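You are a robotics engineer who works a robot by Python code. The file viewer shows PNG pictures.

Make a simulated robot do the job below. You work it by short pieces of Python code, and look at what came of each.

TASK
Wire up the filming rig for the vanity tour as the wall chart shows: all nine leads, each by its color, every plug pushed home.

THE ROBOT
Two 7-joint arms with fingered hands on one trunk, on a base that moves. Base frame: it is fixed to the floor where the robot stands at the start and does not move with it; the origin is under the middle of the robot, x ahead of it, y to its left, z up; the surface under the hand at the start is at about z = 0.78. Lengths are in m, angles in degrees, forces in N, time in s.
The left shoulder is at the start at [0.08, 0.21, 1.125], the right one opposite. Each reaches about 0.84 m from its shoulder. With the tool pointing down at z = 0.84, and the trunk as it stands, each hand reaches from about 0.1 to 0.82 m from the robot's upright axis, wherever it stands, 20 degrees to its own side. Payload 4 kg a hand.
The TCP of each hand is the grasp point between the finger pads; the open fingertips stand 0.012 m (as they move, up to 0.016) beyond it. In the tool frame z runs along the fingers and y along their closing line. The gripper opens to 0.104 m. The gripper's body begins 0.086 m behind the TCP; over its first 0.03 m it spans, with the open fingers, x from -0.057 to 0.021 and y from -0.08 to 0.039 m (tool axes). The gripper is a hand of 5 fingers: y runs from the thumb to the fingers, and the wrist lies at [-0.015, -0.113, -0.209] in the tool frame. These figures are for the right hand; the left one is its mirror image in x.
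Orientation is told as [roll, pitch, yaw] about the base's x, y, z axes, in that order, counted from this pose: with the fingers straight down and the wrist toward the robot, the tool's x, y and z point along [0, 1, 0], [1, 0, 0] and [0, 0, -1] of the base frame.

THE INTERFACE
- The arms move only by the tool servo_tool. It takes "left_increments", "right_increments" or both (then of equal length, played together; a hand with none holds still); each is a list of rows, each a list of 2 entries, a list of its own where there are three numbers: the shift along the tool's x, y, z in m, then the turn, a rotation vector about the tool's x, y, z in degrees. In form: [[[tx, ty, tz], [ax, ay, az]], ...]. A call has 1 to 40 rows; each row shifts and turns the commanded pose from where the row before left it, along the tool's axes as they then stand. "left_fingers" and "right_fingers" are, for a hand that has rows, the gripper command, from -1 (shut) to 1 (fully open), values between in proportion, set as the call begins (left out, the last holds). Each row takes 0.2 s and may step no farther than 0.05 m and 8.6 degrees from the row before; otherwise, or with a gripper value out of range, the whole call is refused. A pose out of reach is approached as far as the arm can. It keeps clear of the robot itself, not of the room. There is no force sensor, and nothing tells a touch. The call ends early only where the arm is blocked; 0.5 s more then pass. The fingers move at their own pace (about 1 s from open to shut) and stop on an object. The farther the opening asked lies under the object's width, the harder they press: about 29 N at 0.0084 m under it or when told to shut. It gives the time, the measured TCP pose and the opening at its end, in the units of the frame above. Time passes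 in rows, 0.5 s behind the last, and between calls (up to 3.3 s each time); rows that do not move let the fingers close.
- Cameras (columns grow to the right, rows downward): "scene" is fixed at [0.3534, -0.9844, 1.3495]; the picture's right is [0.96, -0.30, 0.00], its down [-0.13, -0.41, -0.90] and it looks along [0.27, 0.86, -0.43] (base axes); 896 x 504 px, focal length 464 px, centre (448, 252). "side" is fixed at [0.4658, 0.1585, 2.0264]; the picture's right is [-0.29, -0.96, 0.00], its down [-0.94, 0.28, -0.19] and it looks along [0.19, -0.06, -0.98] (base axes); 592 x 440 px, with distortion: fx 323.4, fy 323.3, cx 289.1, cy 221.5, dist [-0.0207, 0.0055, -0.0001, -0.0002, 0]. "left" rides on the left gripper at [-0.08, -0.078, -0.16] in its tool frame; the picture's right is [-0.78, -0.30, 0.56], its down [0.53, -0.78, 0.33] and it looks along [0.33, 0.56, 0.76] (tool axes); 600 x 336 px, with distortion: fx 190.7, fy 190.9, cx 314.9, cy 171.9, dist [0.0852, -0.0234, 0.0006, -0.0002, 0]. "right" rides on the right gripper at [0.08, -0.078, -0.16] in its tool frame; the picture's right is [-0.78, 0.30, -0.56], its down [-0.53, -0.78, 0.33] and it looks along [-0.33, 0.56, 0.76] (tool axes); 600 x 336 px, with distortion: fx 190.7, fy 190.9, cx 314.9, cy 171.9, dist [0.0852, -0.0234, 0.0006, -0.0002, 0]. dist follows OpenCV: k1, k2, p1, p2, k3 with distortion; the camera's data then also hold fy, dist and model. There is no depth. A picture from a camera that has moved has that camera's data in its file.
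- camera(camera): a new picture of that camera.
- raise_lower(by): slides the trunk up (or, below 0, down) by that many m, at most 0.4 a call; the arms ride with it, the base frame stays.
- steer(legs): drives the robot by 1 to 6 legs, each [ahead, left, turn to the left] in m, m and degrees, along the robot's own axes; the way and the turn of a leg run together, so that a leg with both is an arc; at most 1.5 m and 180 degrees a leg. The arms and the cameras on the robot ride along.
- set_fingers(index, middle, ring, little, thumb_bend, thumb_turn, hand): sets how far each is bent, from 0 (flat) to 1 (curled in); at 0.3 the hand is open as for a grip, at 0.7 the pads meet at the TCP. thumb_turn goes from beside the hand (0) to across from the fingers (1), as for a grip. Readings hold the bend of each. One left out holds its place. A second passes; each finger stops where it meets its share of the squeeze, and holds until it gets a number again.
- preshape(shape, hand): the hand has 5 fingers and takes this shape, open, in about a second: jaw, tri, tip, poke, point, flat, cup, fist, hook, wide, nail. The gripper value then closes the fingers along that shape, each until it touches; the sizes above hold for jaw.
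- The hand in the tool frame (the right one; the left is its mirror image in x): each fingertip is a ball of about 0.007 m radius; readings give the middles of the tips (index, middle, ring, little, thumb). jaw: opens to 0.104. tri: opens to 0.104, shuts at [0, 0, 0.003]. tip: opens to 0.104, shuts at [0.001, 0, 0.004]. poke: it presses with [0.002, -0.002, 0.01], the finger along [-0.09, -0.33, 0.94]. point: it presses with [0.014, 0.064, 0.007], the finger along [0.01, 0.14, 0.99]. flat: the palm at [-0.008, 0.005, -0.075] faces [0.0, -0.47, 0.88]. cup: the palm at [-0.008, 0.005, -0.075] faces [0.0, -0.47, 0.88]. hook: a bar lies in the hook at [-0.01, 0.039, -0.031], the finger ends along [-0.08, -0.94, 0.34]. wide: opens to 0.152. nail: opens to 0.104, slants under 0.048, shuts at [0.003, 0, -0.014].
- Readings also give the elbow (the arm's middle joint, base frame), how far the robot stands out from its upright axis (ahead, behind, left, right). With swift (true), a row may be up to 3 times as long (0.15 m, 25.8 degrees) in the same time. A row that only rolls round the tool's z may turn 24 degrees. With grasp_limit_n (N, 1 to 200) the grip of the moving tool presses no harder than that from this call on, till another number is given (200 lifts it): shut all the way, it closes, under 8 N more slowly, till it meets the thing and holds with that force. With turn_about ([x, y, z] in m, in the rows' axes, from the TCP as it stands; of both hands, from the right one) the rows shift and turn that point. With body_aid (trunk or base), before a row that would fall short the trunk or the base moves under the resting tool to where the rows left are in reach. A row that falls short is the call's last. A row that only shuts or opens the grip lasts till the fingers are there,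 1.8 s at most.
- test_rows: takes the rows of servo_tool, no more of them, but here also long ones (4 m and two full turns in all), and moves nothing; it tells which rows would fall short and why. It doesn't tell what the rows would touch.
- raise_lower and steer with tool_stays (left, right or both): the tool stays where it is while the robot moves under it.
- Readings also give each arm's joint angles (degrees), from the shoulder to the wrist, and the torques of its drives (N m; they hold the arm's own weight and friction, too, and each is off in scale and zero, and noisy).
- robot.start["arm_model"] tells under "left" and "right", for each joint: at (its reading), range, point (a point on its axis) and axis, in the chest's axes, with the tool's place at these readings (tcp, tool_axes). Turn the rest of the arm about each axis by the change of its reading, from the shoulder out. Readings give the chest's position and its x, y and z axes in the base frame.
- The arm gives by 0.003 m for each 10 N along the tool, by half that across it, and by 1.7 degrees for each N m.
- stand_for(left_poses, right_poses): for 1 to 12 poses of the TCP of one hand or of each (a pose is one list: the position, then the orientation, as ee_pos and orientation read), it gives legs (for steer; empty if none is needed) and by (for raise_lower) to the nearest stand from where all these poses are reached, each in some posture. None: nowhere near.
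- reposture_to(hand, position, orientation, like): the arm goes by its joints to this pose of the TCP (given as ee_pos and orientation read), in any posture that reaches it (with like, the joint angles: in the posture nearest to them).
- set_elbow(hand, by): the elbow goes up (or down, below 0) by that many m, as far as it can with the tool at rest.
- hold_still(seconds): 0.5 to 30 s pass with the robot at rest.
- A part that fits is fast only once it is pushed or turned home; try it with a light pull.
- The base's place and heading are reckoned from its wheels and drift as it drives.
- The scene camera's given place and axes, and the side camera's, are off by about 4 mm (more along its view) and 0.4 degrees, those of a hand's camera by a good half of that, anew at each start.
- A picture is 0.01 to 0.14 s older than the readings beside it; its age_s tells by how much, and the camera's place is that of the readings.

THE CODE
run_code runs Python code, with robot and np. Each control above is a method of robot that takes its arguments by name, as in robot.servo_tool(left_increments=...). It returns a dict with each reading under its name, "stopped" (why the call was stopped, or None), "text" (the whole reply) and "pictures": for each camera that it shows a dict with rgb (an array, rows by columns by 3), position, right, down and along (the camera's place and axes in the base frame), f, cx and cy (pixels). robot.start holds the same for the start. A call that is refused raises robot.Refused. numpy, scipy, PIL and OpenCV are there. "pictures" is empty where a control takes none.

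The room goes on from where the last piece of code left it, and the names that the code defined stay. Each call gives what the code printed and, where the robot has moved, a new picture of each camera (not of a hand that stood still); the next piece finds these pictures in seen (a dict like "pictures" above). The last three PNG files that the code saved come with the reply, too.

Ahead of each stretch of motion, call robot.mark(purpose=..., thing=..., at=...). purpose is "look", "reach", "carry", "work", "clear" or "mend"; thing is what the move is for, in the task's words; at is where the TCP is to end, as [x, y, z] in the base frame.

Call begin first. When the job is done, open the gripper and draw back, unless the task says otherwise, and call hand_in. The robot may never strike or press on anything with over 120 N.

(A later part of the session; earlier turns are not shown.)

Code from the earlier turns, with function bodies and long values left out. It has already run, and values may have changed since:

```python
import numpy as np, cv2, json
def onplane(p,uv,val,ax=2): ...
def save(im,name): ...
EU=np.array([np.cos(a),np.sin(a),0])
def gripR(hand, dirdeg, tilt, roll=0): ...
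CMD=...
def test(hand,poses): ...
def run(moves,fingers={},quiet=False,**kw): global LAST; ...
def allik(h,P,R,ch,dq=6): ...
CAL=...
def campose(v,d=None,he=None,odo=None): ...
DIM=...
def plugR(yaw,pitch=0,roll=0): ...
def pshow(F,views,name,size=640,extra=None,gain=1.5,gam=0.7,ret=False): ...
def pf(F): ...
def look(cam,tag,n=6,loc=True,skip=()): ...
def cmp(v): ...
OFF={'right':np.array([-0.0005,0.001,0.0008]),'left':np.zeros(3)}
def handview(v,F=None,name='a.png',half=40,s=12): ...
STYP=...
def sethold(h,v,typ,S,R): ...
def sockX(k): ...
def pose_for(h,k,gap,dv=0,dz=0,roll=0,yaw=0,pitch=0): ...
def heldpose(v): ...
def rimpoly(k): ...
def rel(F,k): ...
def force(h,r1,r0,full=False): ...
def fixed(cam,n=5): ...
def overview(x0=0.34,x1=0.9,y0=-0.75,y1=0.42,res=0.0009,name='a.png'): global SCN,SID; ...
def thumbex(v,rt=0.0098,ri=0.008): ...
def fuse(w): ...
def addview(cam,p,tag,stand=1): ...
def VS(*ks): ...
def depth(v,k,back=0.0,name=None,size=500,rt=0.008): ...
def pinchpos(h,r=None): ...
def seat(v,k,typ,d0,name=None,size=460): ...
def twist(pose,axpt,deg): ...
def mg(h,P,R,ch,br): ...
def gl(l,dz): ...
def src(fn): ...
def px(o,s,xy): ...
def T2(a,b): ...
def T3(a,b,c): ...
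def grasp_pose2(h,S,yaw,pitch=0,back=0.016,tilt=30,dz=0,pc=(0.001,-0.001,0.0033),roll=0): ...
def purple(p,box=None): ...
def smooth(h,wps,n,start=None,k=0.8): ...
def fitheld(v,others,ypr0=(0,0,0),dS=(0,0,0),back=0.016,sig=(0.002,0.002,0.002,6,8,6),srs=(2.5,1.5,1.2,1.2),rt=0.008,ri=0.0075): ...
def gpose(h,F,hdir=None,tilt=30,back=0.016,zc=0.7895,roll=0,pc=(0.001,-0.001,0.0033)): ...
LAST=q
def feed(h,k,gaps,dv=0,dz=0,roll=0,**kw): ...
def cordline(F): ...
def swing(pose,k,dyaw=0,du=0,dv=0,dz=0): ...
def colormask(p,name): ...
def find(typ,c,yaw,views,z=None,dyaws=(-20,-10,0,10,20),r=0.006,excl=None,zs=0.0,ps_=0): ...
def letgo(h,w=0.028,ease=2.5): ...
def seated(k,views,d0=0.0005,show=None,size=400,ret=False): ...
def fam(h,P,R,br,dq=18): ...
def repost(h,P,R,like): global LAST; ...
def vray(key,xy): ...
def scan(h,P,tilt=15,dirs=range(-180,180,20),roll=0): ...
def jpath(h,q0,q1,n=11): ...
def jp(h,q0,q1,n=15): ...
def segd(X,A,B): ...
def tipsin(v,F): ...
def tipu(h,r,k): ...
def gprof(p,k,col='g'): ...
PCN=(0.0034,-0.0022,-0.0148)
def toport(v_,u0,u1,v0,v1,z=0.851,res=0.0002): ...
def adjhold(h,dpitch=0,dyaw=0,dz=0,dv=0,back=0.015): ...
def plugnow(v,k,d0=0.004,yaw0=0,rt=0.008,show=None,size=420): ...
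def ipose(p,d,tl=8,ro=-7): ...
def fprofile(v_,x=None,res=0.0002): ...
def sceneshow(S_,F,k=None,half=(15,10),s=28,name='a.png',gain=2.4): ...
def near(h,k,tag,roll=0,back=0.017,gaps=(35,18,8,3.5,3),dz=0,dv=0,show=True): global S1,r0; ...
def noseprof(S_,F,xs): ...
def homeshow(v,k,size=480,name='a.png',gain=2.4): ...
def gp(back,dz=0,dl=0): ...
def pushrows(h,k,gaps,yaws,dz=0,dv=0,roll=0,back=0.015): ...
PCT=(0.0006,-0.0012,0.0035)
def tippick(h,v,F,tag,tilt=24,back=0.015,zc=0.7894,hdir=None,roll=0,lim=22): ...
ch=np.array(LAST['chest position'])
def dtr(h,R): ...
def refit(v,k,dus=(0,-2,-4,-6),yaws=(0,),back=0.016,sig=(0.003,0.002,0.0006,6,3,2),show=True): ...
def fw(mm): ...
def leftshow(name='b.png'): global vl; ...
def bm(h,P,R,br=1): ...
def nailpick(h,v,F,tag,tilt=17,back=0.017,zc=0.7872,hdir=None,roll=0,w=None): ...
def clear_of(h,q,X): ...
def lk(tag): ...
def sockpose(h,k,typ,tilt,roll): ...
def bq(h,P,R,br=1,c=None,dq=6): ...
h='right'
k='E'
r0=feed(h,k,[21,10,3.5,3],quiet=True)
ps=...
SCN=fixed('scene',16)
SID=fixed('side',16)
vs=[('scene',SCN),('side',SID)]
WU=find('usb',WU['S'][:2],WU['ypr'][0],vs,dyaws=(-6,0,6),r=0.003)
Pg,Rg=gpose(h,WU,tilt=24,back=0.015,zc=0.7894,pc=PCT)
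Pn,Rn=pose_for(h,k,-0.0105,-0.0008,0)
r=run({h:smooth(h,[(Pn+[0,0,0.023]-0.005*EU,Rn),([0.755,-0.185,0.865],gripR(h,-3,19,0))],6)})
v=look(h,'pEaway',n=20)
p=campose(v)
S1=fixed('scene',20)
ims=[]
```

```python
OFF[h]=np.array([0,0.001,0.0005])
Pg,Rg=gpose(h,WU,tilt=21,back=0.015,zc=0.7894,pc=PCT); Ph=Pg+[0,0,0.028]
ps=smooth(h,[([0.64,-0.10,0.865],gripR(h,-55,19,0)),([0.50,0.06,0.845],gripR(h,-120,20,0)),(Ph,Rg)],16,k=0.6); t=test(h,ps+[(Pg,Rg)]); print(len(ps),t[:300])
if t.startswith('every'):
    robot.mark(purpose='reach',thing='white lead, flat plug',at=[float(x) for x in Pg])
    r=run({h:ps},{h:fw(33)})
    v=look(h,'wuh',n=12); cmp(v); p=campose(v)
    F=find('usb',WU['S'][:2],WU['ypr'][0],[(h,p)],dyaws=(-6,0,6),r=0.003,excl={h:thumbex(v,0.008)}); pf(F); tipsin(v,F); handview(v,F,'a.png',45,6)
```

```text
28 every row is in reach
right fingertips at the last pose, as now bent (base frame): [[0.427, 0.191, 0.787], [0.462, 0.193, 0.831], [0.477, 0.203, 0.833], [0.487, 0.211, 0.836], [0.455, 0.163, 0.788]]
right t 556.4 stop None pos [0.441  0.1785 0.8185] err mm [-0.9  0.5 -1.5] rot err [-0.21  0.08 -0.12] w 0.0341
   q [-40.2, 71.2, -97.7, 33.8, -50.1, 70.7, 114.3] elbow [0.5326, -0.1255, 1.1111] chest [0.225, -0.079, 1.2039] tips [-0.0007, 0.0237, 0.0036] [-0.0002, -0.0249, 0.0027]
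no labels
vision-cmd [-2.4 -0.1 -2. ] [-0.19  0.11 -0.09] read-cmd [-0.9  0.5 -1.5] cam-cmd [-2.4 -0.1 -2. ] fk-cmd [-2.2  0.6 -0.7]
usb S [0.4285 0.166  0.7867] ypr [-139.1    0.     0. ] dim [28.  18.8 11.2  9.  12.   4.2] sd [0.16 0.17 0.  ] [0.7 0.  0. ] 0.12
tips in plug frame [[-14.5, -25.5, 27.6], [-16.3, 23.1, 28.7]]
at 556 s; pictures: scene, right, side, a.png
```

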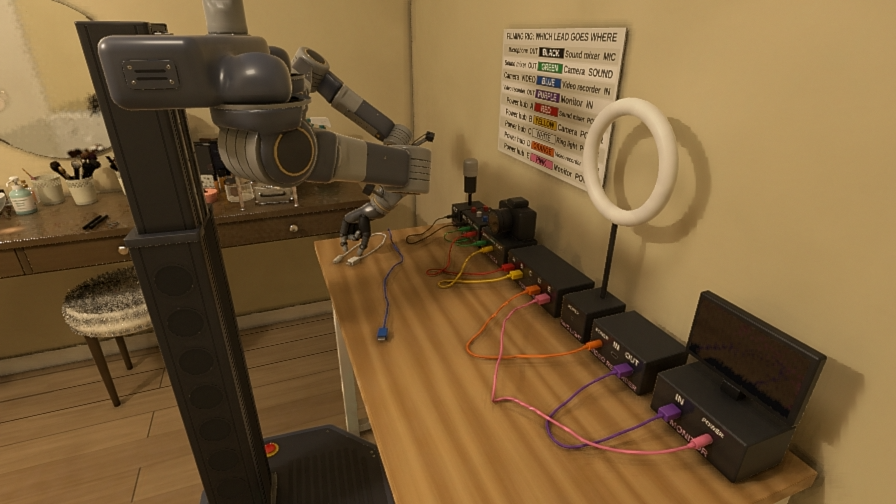

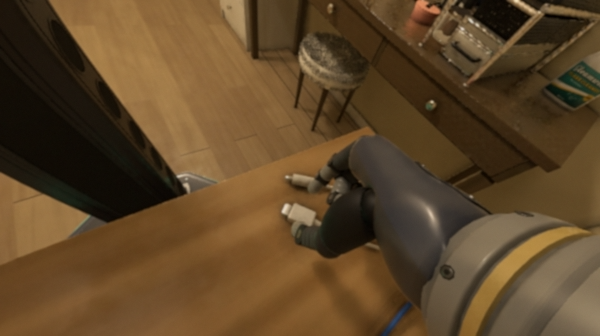

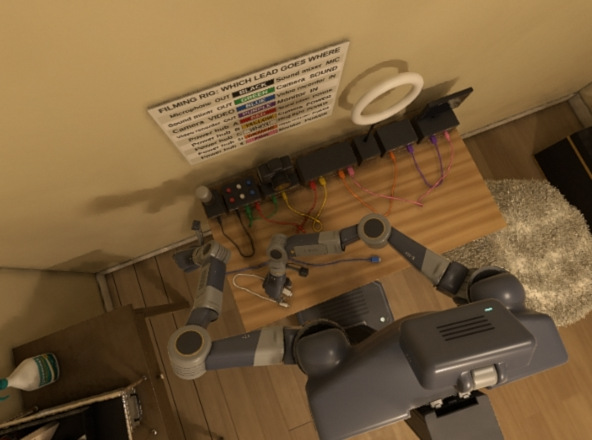

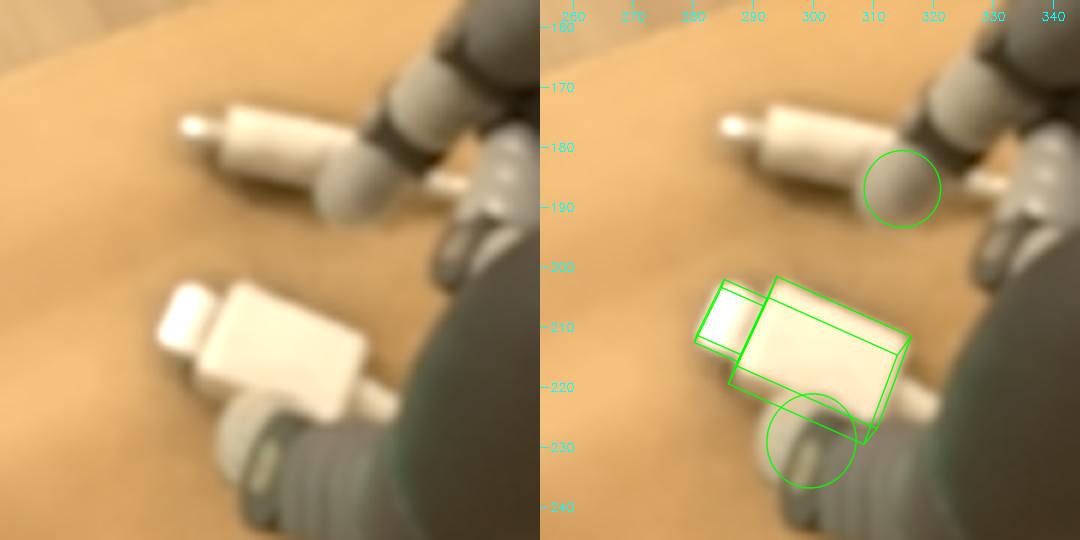

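```python
k='C'
v,F=tippick(h,v,F,'wug',tilt=21,back=0.016,zc=0.7884)
```

```text
step [ 0.0007  0.0006 -0.0265]
right t 559.4 stop None pos [0.4411 0.1795 0.7926] err mm [-1.5  0.9 -0.8] rot err [0.01 0.14 0.36] w 0.0158
   q [-41.2, 68.3, -97.4, 30.6, -50.0, 68.5, 112.4] elbow [0.5231, -0.1241, 1.0949] chest [0.2248, -0.0789, 1.2039] tips [0.0023, 0.0124, 0.0035] [0.0014, -0.0159, 0.0034]
no labels
vision-cmd [-2.5  0.6 -0.9] [0.08 0.19 0.22] read-cmd [-1.5  0.9 -0.8] cam-cmd [-2.5  0.6 -0.9] fk-cmd [-1.6  1.  -0.4]
usb S [0.4278 0.1663 0.7866] ypr [-137.5    0.     0. ] dim [28.  18.8 11.2  9.  12.   4.2] sd [0.15 0.17 0.  ] [0.7 0.  0. ] 0.22
tips in plug frame [[-14.7, -13.7, 3.5], [-14.9, 14.6, 3.2]]
at 559 s; pictures: scene, right, side, a.png
```

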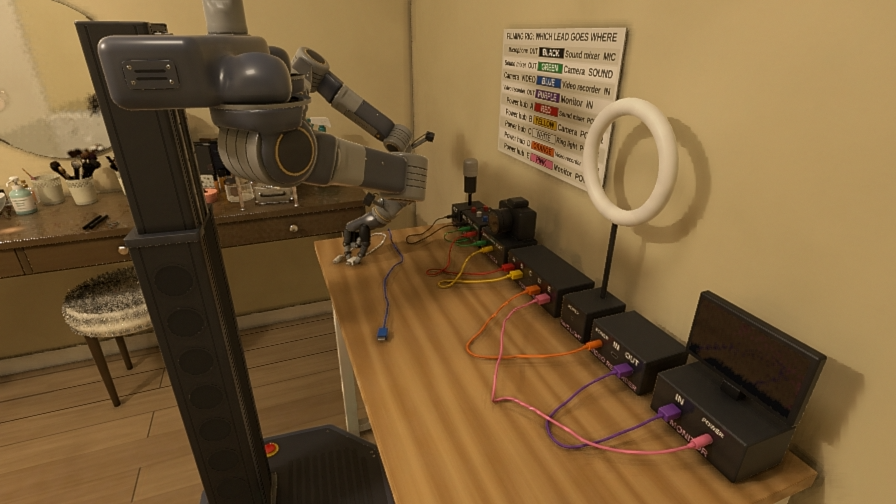

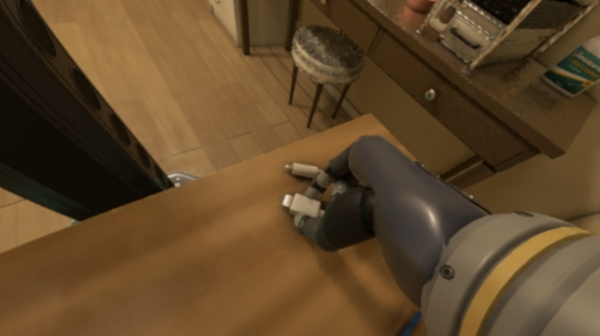

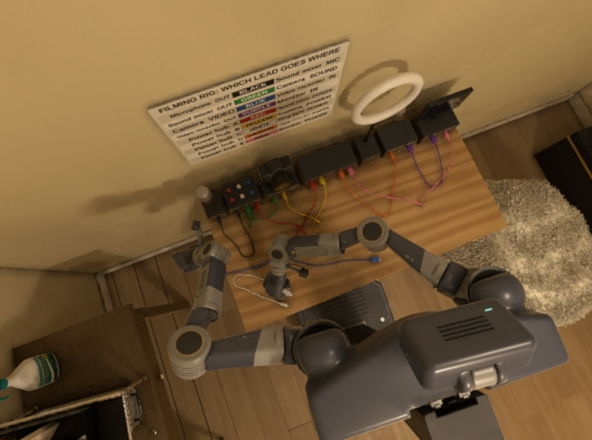

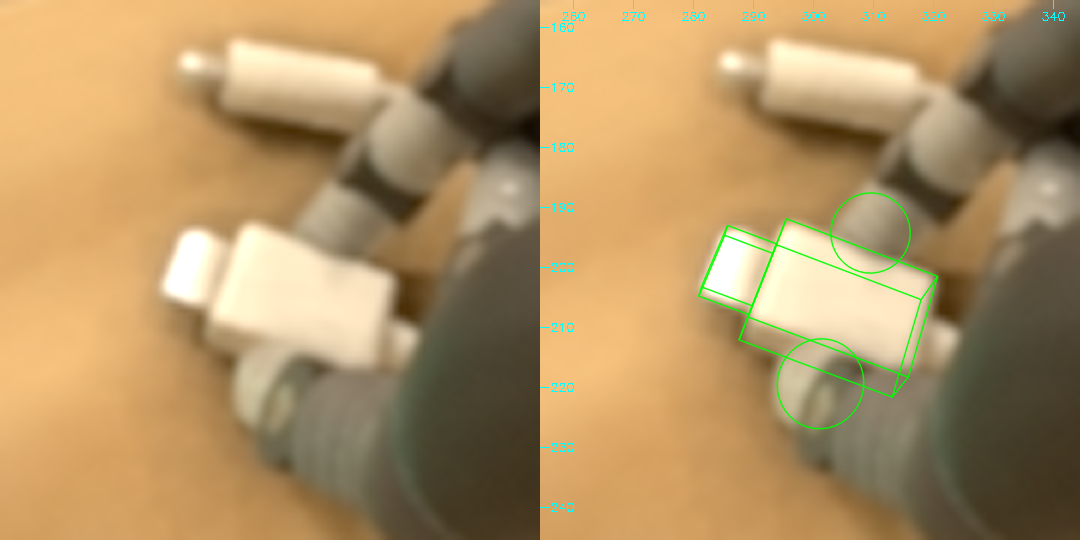

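```python
P0c,R0c=CMD[h]; OFF[h]=np.array([-0.0008,0.0006,-0.0002])
PS,RS=pose_for(h,k,0.035)
ps=smooth(h,[(P0c+[0.001,-0.004,0.022],gripR(h,-135,21,0)),([0.47,0.03,0.84],gripR(h,-100,21,0)),([0.58,-0.12,0.845],gripR(h,-40,21,0)),([0.69,-0.13,0.832],gripR(h,0,21,0)),(PS,RS)],18,k=0.6); t=test(h,ps); print(len(ps),t[:300])
if t.startswith('every'):
    robot.mark(purpose='carry',thing='white lead, flat plug to power hub C',at=[float(x) for x in PS])
    r=run({h:ps})
    v=look(h,'wC30',n=16); cmp(v)
    F,vs=fitheld(v,[],back=0.016,sig=(0.002,0.002,0.0006,6,3,2)); d=rel(F,k); tipsin(v,F)
    S1=fixed('scene',24)
    pshow(F,vs,'a.png',420,extra=[rimpoly(k)],gain=2.0); sceneshow(S1,F,k,name='b.png',s=20,gain=2.2,half=(24,12))
```

```text
29 every row is in reach
right fingertips at the last pose, as now bent (base frame): [[0.762, -0.138, 0.82], [0.732, -0.123, 0.87], [0.714, -0.12, 0.871], [0.701, -0.12, 0.873], [0.76, -0.109, 0.821]]
right t 565.7 stop None pos [ 0.7596 -0.124   0.8223] err mm [-0.4  1.5 -2.1] rot err [-0.02 -0.01 -0.06] w 0.0164
   q [-10.6, 85.1, -126.5, 62.9, -106.0, 87.0, -5.0] elbow [0.6012, -0.254, 1.1858] chest [0.2253, -0.0809, 1.2002] tips [0.0023, 0.0124, 0.0035] [0.0014, -0.0159, 0.0034]
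loc right wC30 ['A'] rms 0.00 d [-0.1  0.6 -0. ] [0.02 0.   0.  ] sd [0.39 0.29 0.97]
vision-cmd [-0.3  1.9 -2.4] [-0.04  0.02 -0.05] read-cmd [-0.4  1.5 -2.1] cam-cmd [-0.2  1.3 -2.4] fk-cmd [-2.5  1.2 -1.9]
tip-socket (u,v,z) mm [-34.41   0.22  -2.13] yaw,pitch,roll [-2.2  0.3 -0. ]
tips in plug frame [[-14.2, -13.6, 3.5], [-15.5, 14.7, 3.2]]
at 566 s; pictures: scene, right, side, a.png, b.png
```

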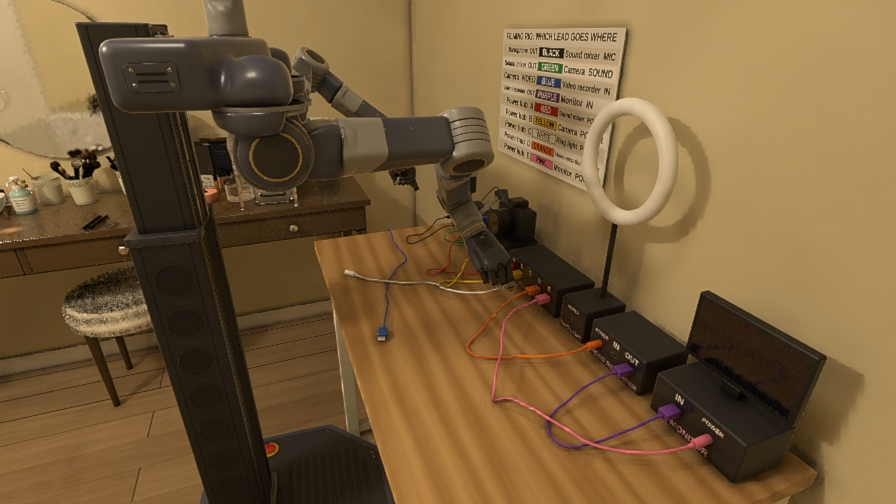

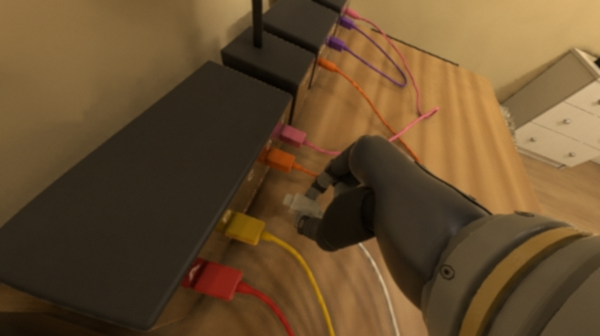

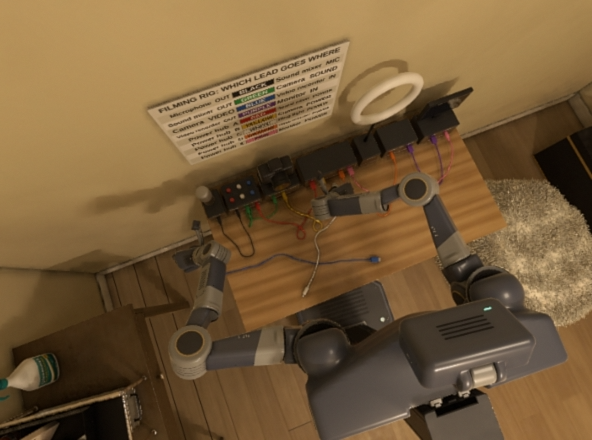

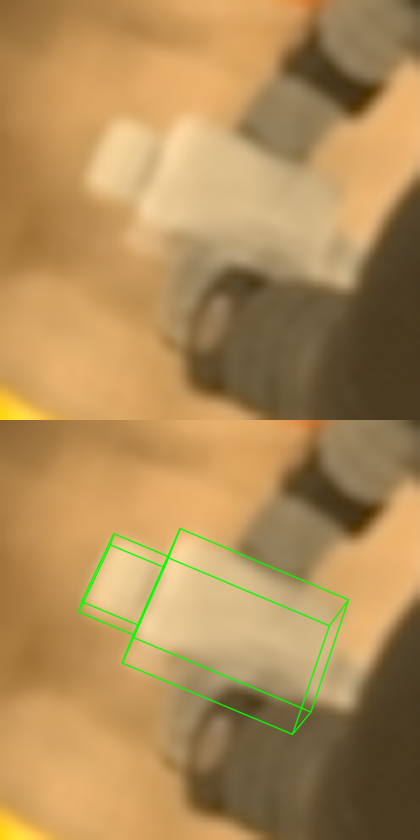

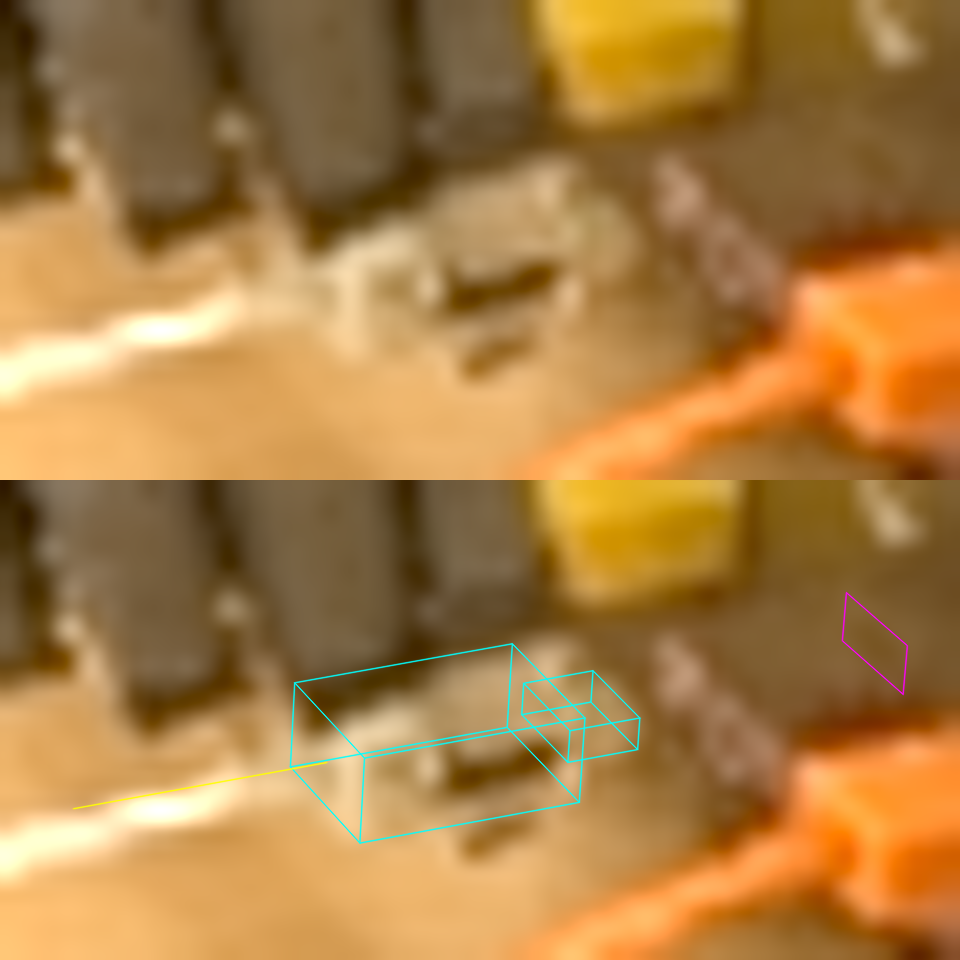

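```python
sethold(h,v,'usb',F['S'],plugR(F['ypr'][0]+0.5,0,0)); OFF[h]=np.array([-0.0006,0.0012,-0.0014])
r0=feed(h,k,[25,12,3.5,3],quiet=True); tipu(h,r0,k)
v=lk('wC3')
F,vs=fitheld(v,[],back=0.016,sig=(0.002,0.002,0.0006,6,3,2)); d=rel(F,k); rel(heldpose(v),k)
S1=fixed('scene',24)
pshow(F,vs,'a.png',420,extra=[rimpoly(k)],gain=2.2); sceneshow(S1,F,k,name='b.png',s=24,gain=2.4)
for kk in 'BD': seated(kk,[(h,campose(v))])
```

```text
tip by reading (u,v,z) mm [-2.5  0.4 -1. ] w 0.0164 [0.0023, 0.0124, 0.0035] [0.0014, -0.0159, 0.0034]
vision-cmd [-0.3  1.3 -2. ] [-0.03  0.15 -0.17] read-cmd [-0.2  1.7 -2.3] cam-cmd [-0.3  1.3 -2. ] fk-cmd [-2.   0.6 -1.5]
tip-socket (u,v,z) mm [-2.59  0.25 -0.6 ] yaw,pitch,roll [-0.1  0.3  0.1]
tip-socket (u,v,z) mm [-2.72  0.02 -0.68] yaw,pitch,roll [-0.2 -0.2 -0. ]
B shoulder gap mm 0.0 +- 0.3 sc 0.32 tip-socket (u,v,z) mm [8.96 1.   0.46] yaw,pitch,roll [ 0.1 -2.9 -0. ]
D shoulder gap mm 0.2 +- 0.2 sc 0.32 tip-socket (u,v,z) mm [ 8.74 -0.84 -0.06] yaw,pitch,roll [-3.1 -3.9  0. ]
at 567 s; pictures: scene, right, side, a.png, b.png
```

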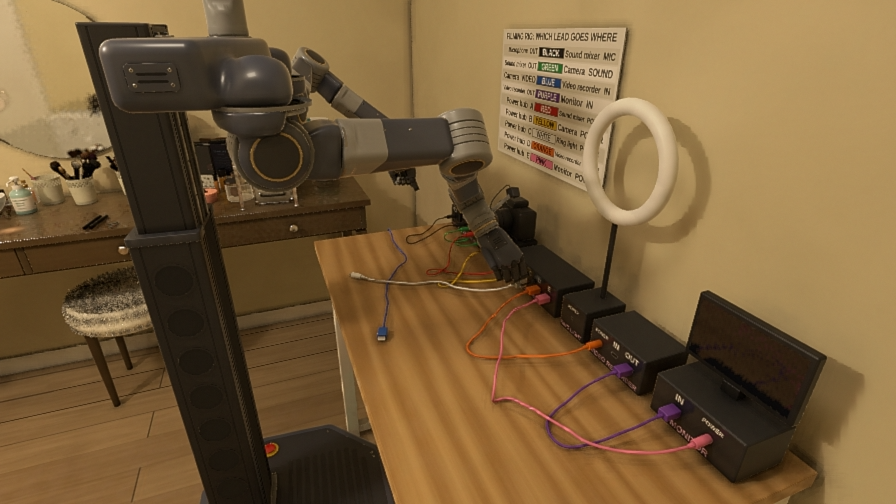

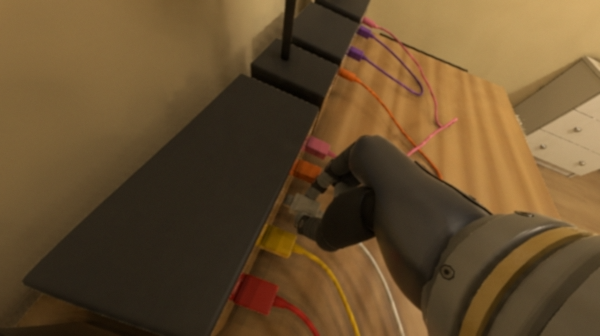

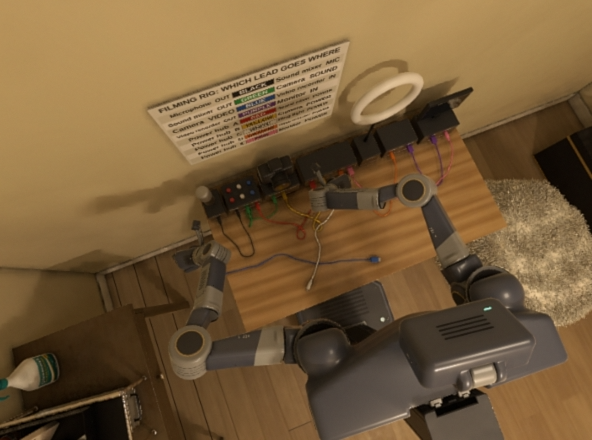

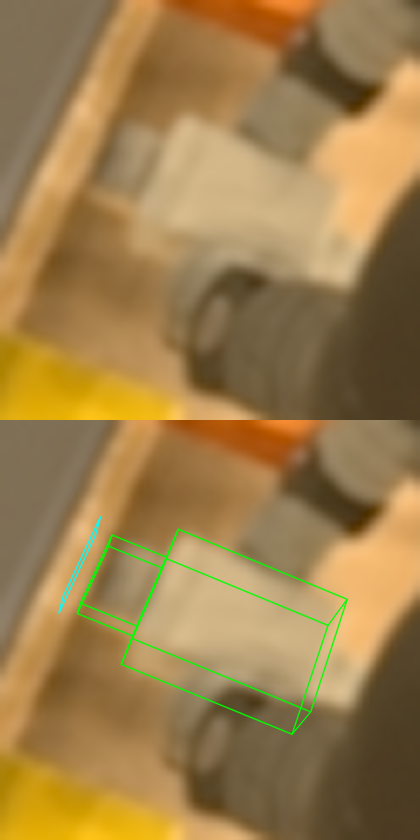

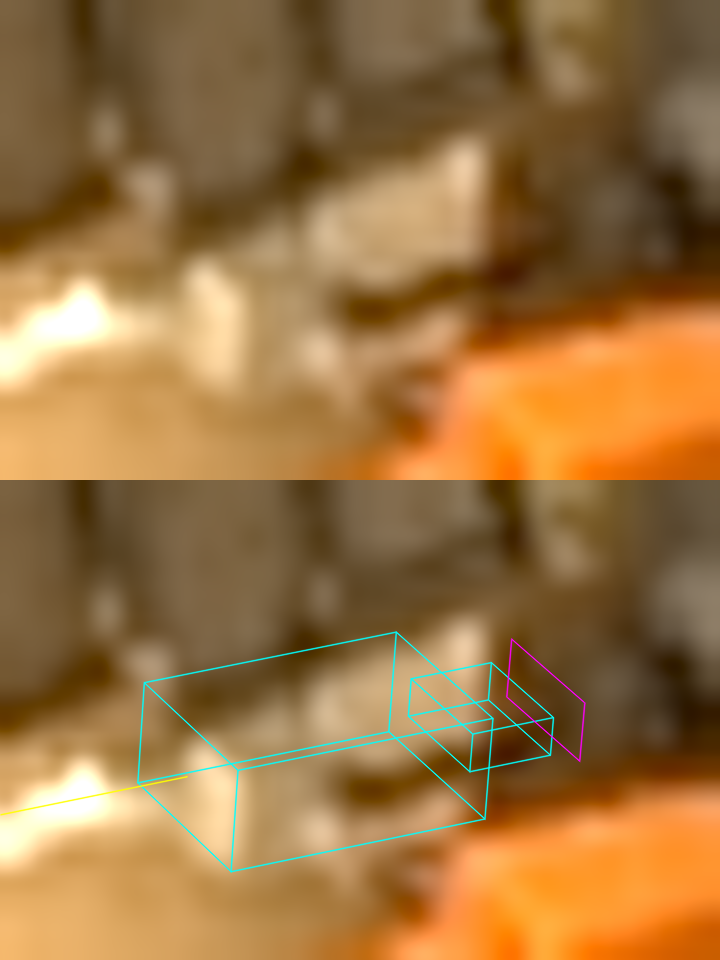

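```python
robot.mark(purpose='work',thing='push the white plug into power hub C',at=[float(x) for x in pose_for(h,k,-0.009)[0]])
r=feed(h,k,[1,-1.5,-4,-6,-6],dv=0.1,dz=0.8,quiet=True); tipu(h,r,k); force(h,r,r0)
v=lk('wCin'); homeshow(v,k)
```

```text
tip by reading (u,v,z) mm [ 3.6 -1.   0.6] w 0.0155 [0.0023, 0.0124, 0.0035] [-0.0011, -0.015, 0.0013]
hand pushes (u,v,z) N [ 5.5  0.7 -1.1] resid [-0.22  0.05 -0.19 -0.01  0.03 -0.    0.04]
vision-cmd [-2.1  0.6 -1.5] [ 0.03  0.25 -0.24] read-cmd [-2.9  0.1 -1.5] cam-cmd [-2.1  0.6 -1.5] fk-cmd [-2.3 -0.4  0.6]
tips in plug frame [[-19.0, -13.8, 4.1], [-23.0, 13.6, 4.9]]
at 568 s; pictures: scene, right, side, a.png
```

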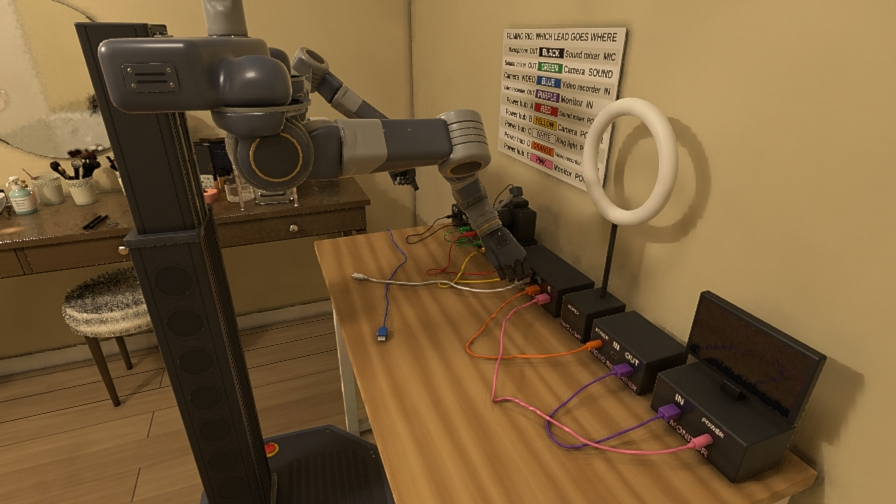

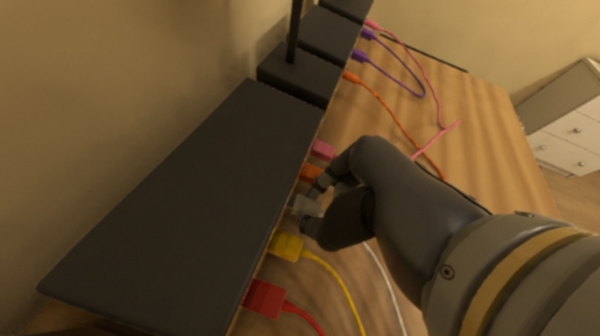

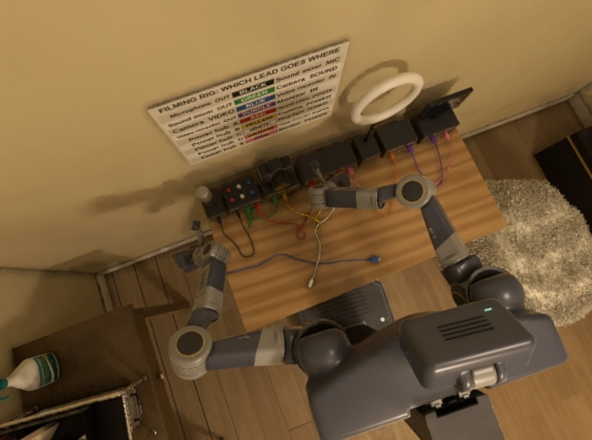

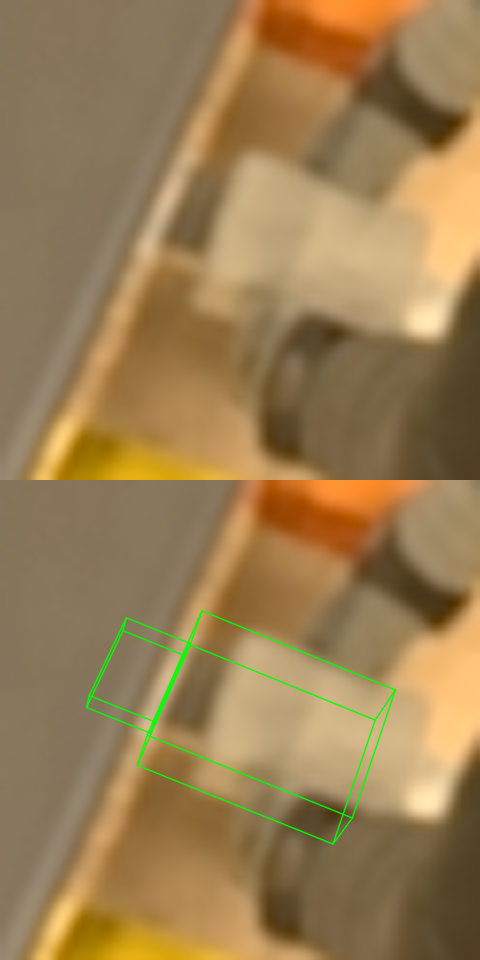

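```python
ps=[swing(pose_for(h,k,g*1e-3,dv*1e-3,dz*1e-3),k,y) for g,y,dv,dz in [(-8,-1.5,0.3,0.7),(-11,-3,0.4,0.8),(-14,-4,0.5,0.9),(-17,-4.5,0.6,1.0),(-19.5,-4.5,0.6,1.1),(-19.5,-4.5,0.6,1.1)]]
r=run({h:ps},quiet=True); tipu(h,r,k); force(h,r,r0)
v=lk('wCin2'); homeshow(v,k)
```

```text
tip by reading (u,v,z) mm [12.3 -1.7 -0. ] w 0.0147 [0.0023, 0.0124, 0.0035] [-0.0009, -0.0145, 0.0015]
hand pushes (u,v,z) N [14.1  1.4 -3.5] resid [-0.72  0.38 -0.57 -0.55  0.08  0.01 -0.07]
vision-cmd [-7.9  0.  -2. ] [-0.24  0.8  -0.21] read-cmd [-7.5  0.  -2.2] cam-cmd [-7.9  0.  -2. ] fk-cmd [-9.5 -0.8 -0.8]
tips in plug frame [[-12.4, -13.2, 4.0], [-14.0, 13.9, 4.5]]
at 570 s; pictures: scene, right, side, a.png
```

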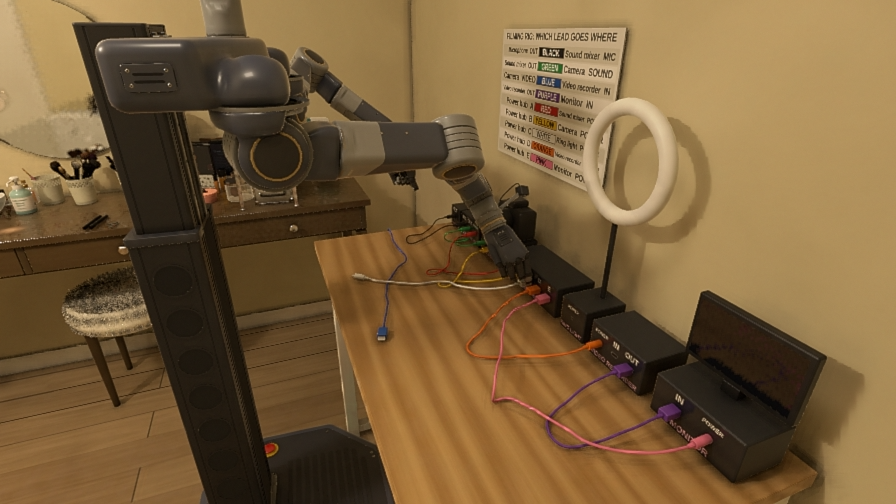

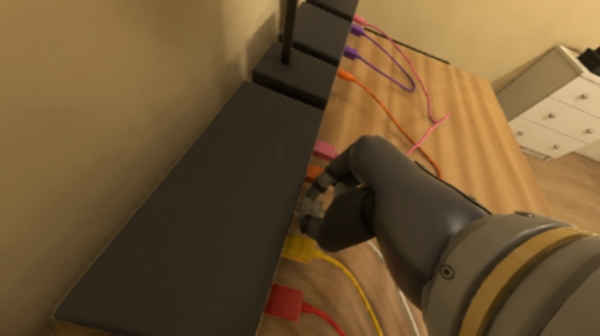

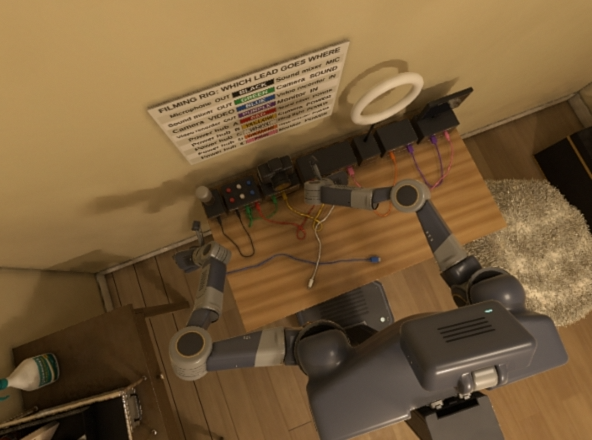

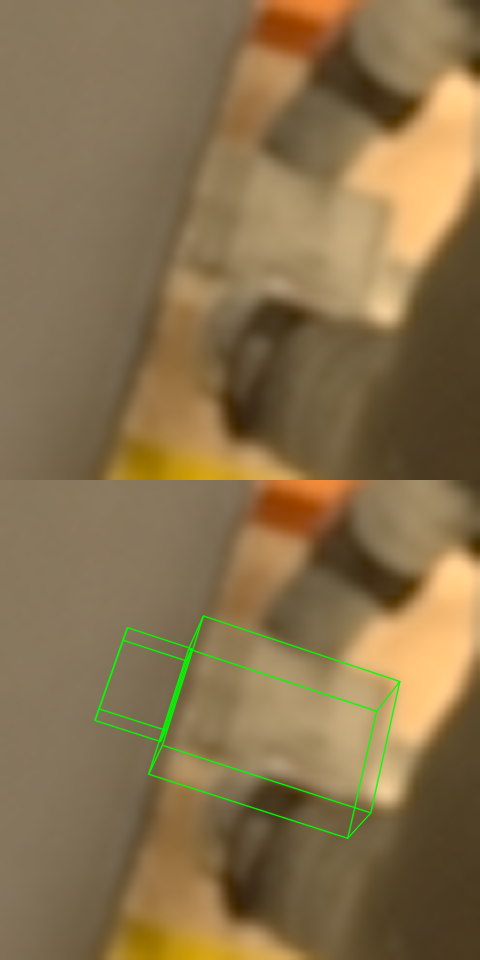

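```python
ps=[swing(pose_for(h,k,g*1e-3,dv*1e-3,dz*1e-3),k,y) for g,y,dv,dz in [(-15,-3,0.2,0.6),(-10,-1,-0.4,0.2),(-6.2,0,-1.0,0),(-6.2,0,-1.0,0)]]
r=run({h:ps},quiet=True); tipu(h,r,k); force(h,r,r0)
v=lk('wCpull'); homeshow(v,k)
SCN=fixed('scene',16); SID=fixed('side',16); vs=[('scene',SCN),('side',SID)]
print(onplane(SCN,[356,276],0.787))
c=onplane(SCN,[354,275],0.787)[0]
WD=find('dc',c[:2],155,vs,dyaws=(-20,-10,0,10,20),r=0.006); pf(WD); pshow(WD,vs,'b.png',360,gain=1.1)
for dd in (0,-10,10): print(bq(h,*gpose(h,WD,hdir=WD['ypr'][0]+dd,tilt=17,back=0.017,zc=0.7872,pc=PCN)))
overview(0.34,0.9,-0.5,0.42,0.0008,'c.png')
```

```text
tip by reading (u,v,z) mm [9.2 0.1 0.5] w 0.0147 [0.0012, 0.0131, 0.0028] [0.002, -0.015, 0.0025]
hand pushes (u,v,z) N [-2.5 -2.1 -0.8] resid [-0.07  0.33 -0.19  0.06  0.06 -0.02  0.05]
vision-cmd [ 2.8  1.6 -1.6] [ 0.   -0.05  0.17] read-cmd [ 2.3  2.4 -0.9] cam-cmd [ 2.8  1.6 -1.6] fk-cmd [ 0.7  2.3 -0.6]
tips in plug frame [[-14.9, -14.9, 3.5], [-14.5, 13.2, 4.0]]
[[0.4374 0.0833 0.787 ]]
dc S [0.4351 0.0877 0.787 ] ypr [141.2   0.    0. ] dim [28.  11.8 11.8  9.   5.5  5.5] sd [0.84 1.04 0.  ] [3.3 0.  0. ] 0.34
0 [7, 51, -114, 100, -163, 47, -105]
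-4 [-15, 75, -132, 101, -169, 50, -52]
13 [11, 45, -108, 97, -151, 44, -133]
at 571 s; pictures: scene, right, side, a.png, b.png, c.png
```

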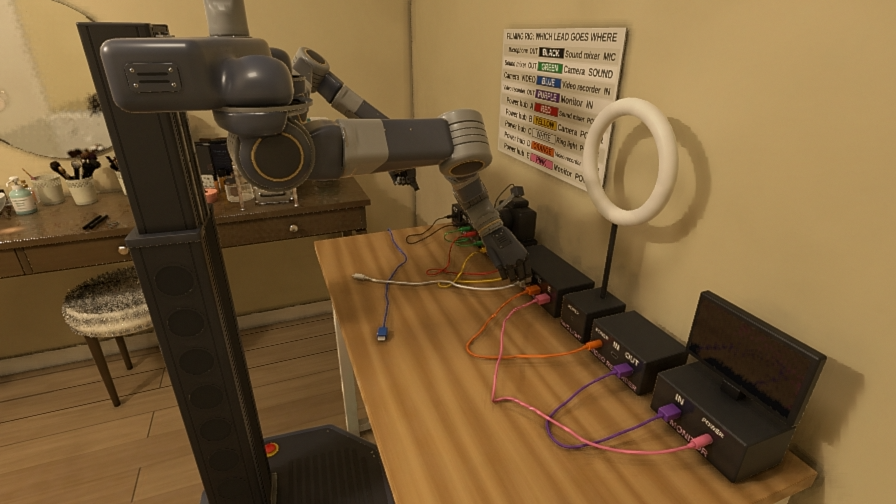

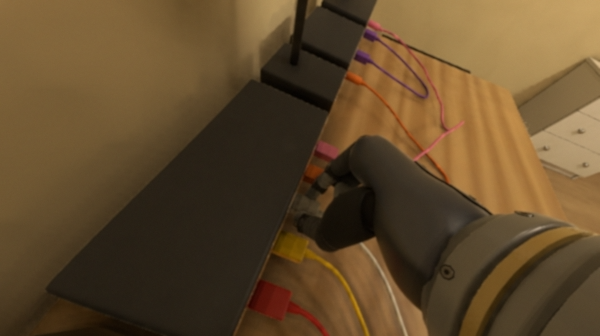

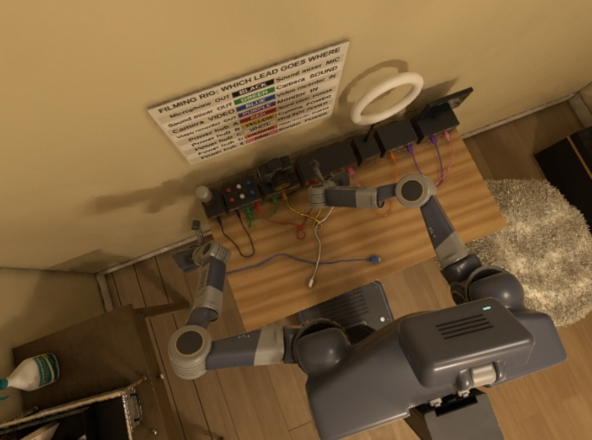

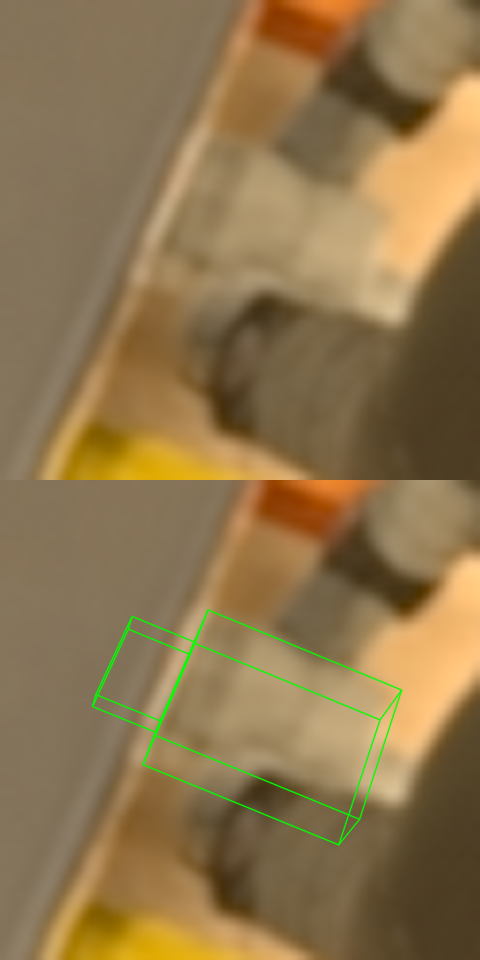

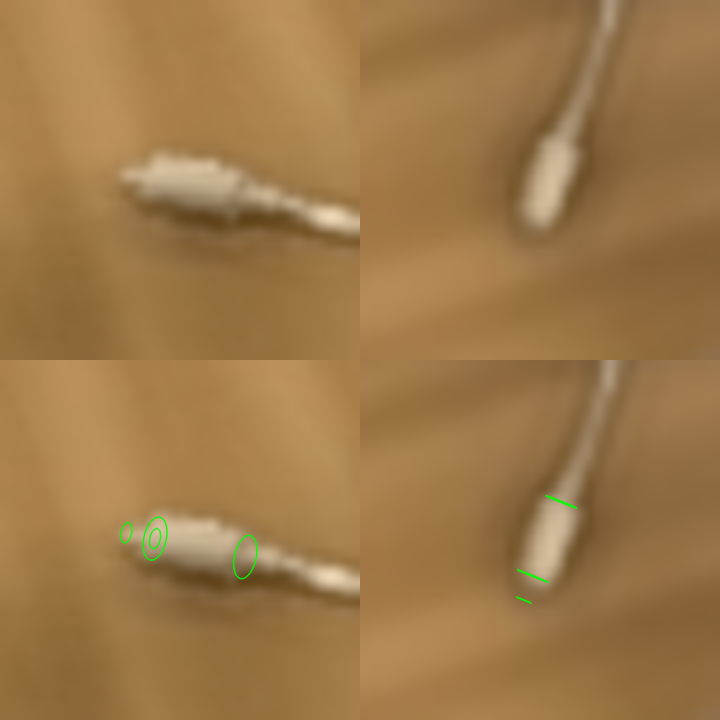

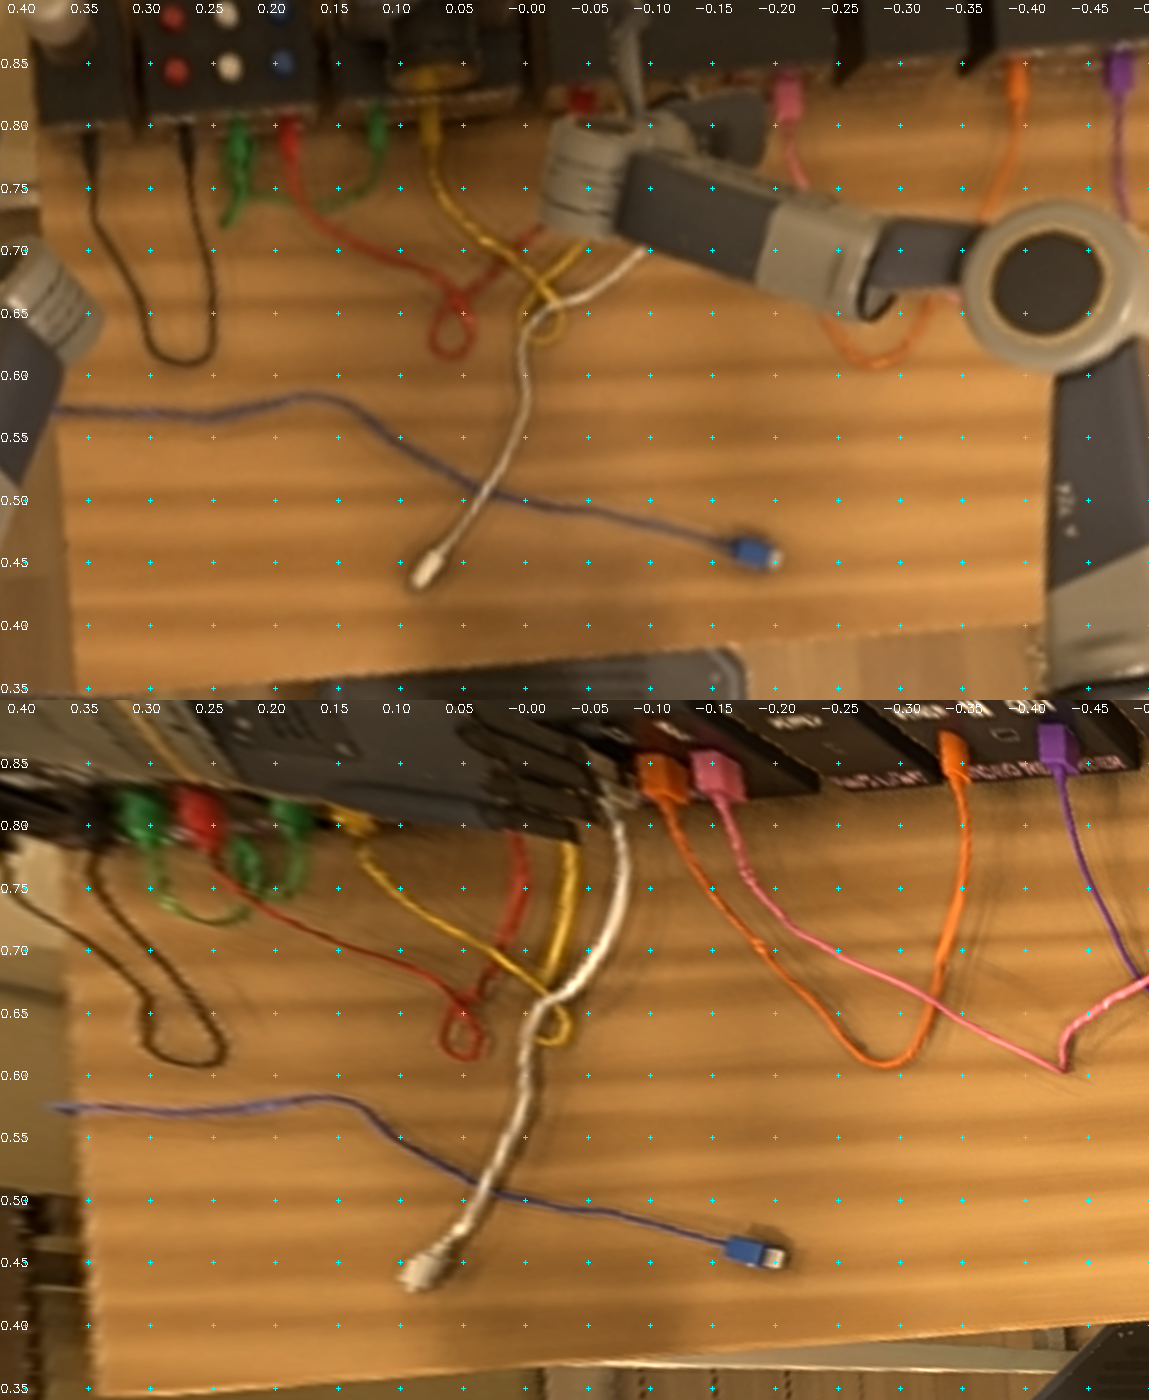

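```python
for roll in (-14,-7,0,7,14):
  for tilt in (10,17):
    P,R=gpose(h,WD,hdir=143,tilt=tilt,back=0.017,zc=0.7872,pc=PCN,roll=roll)
    L=[x for x in allik(h,P,R,ch,12) if x[0][5]>=0 and x[2]>4]
    print(roll,tilt,[(int(m),np.round(q).astype(int).tolist()) for q,el,m in sorted(L,key=lambda x:x[0][2])][::2])
print(LAST['right_joint angles'])
for d in (-150,-170,-190,-205): 
    print(d,bq(h,[0.45,0.07,0.8],gripR(h,d,17,0)))
for d in (40,70,100,120): 
    print(d,bq(h,[0.5,0.08,0.83],gripR(h,d,12,10)))
```

```text
-14 10 []
-14 17 []
-7 10 []
-7 17 []
0 10 []
0 17 []
7 10 [(15, [-20, 83, -132, 97, -148, 40, -73]), (11, [-2, 54, -108, 97, -152, 57, -112])]
7 17 [(11, [-15, 81, -132, 97, -152, 33, -70]), (14, [4, 51, -108, 97, -149, 51, -116]), (4, [9, 20, -84, 97, -159, 65, -149])]
14 10 [(15, [-23, 86, -132, 93, -130, 36, -84]), (25, [-8, 61, -108, 93, -138, 57, -112]), (9, [-4, 34, -84, 93, -154, 73, -137])]
14 17 [(15, [-18, 85, -132, 93, -132, 29, -83]), (28, [-2, 59, -108, 93, -136, 51, -115]), (14, [2, 31, -84, 93, -150, 68, -140]), (4, [-9, 17, -60, 93, -159, 75, -154])]
[-12.0, 84.1, -126.6, 53.1, -106.3, 83.8, -13.8]
-150 39 [-8, 70, -108, 74, -64, 50, 131]
-170 21 [-8, 82, -126, 86, -53, 21, 148]
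-190 26 [1, 73, -120, 95, -117, 23, -145]
-205 20 [12, 51, -108, 101, -143, 45, -136]
40 27 [-39, 88, -120, 80, -102, 86, -2]
70 31 [-28, 81, -114, 91, -124, 84, -26]
100 28 [-17, 80, -114, 98, -135, 71, -54]
120 28 [-10, 79, -114, 99, -136, 59, -77]
at 571 s; pictures: none, as the robot has not moved
```

```python
Pn,Rn=pose_for(h,k,-0.0098,-0.0004,0)
robot.mark(purpose='clear',thing='white plug in power hub C',at=[0.735,-0.10,0.865])
r=run({h:[(Pn,Rn)]*3},{h:fw(24.5)},quiet=True)
r=run({h:smooth(h,[(Pn+[0,0,0.023]-0.005*EU,Rn),([0.735,-0.105,0.865],gripR(h,8,19,3))],6)})
r=robot.preshape(shape='nail',hand=h)
v=look(h,'wCaway',n=20); cmp(v); p=campose(v)
ims=[]
for kk in 'ABCDE':
    Fi=dict(typ=STYP[kk],S=sockX(kk),R=plugR(CAL['ang'],0,0),dim=np.array(DIM[STYP[kk]]))
    ims.append(pshow(Fi,[(h,p)],None,320,gain=2.2,ret=True)); seated(kk,[(h,p)])
save(np.hstack(ims),'a.png')
```

```text
right t 573.4 stop None pos [ 0.7341 -0.1041  0.8655] err mm [-0.9  0.9  0.5] rot err [-0.52  0.13 -0.09] w 0.0255
   q [-8.0, 92.1, -123.2, 73.9, -103.6, 88.6, -5.8] elbow [0.6012, -0.2648, 1.2226] chest [0.2249, -0.0802, 1.2006] tips [0.0005, 0.0192, 0.0047] [0.0001, -0.0209, 0.003]
loc right wCaway ['A'] rms 0.01 d [ 0.4 -0.   0.1] [-0.   -0.02  0.  ] sd [0.47 0.37 0.96]
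vision-cmd [-0.3 -0.   0.4] [-0.5   0.1  -0.13] read-cmd [-0.9  0.9  0.5] cam-cmd [-0.8  0.   0.3] fk-cmd [-2.4 -0.7  1.1]
A shoulder gap mm 0.9 +- 0.3 sc 0.3 tip-socket (u,v,z) mm [8.14 0.55 0.44] yaw,pitch,roll [0.7 0.5 0. ]
B shoulder gap mm 0.5 +- 0.3 sc 0.3 tip-socket (u,v,z) mm [ 8.51 -0.04  0.26] yaw,pitch,roll [-0.7 -0.9  0. ]
C shoulder gap mm 0.5 +- 0.4 sc 0.36 tip-socket (u,v,z) mm [8.51 0.03 0.14] yaw,pitch,roll [-1.1 -1.7  0. ]
D shoulder gap mm 0.5 +- 0.4 sc 0.23 tip-socket (u,v,z) mm [ 8.47 -0.56  0.37] yaw,pitch,roll [-0.  0.  0.]
E shoulder gap mm 1.2 +- 0.4 sc 0.21 tip-socket (u,v,z) mm [ 7.75 -0.28  0.56] yaw,pitch,roll [0.3 1.8 0. ]
at 577 s; pictures: scene, right, side, a.png
```

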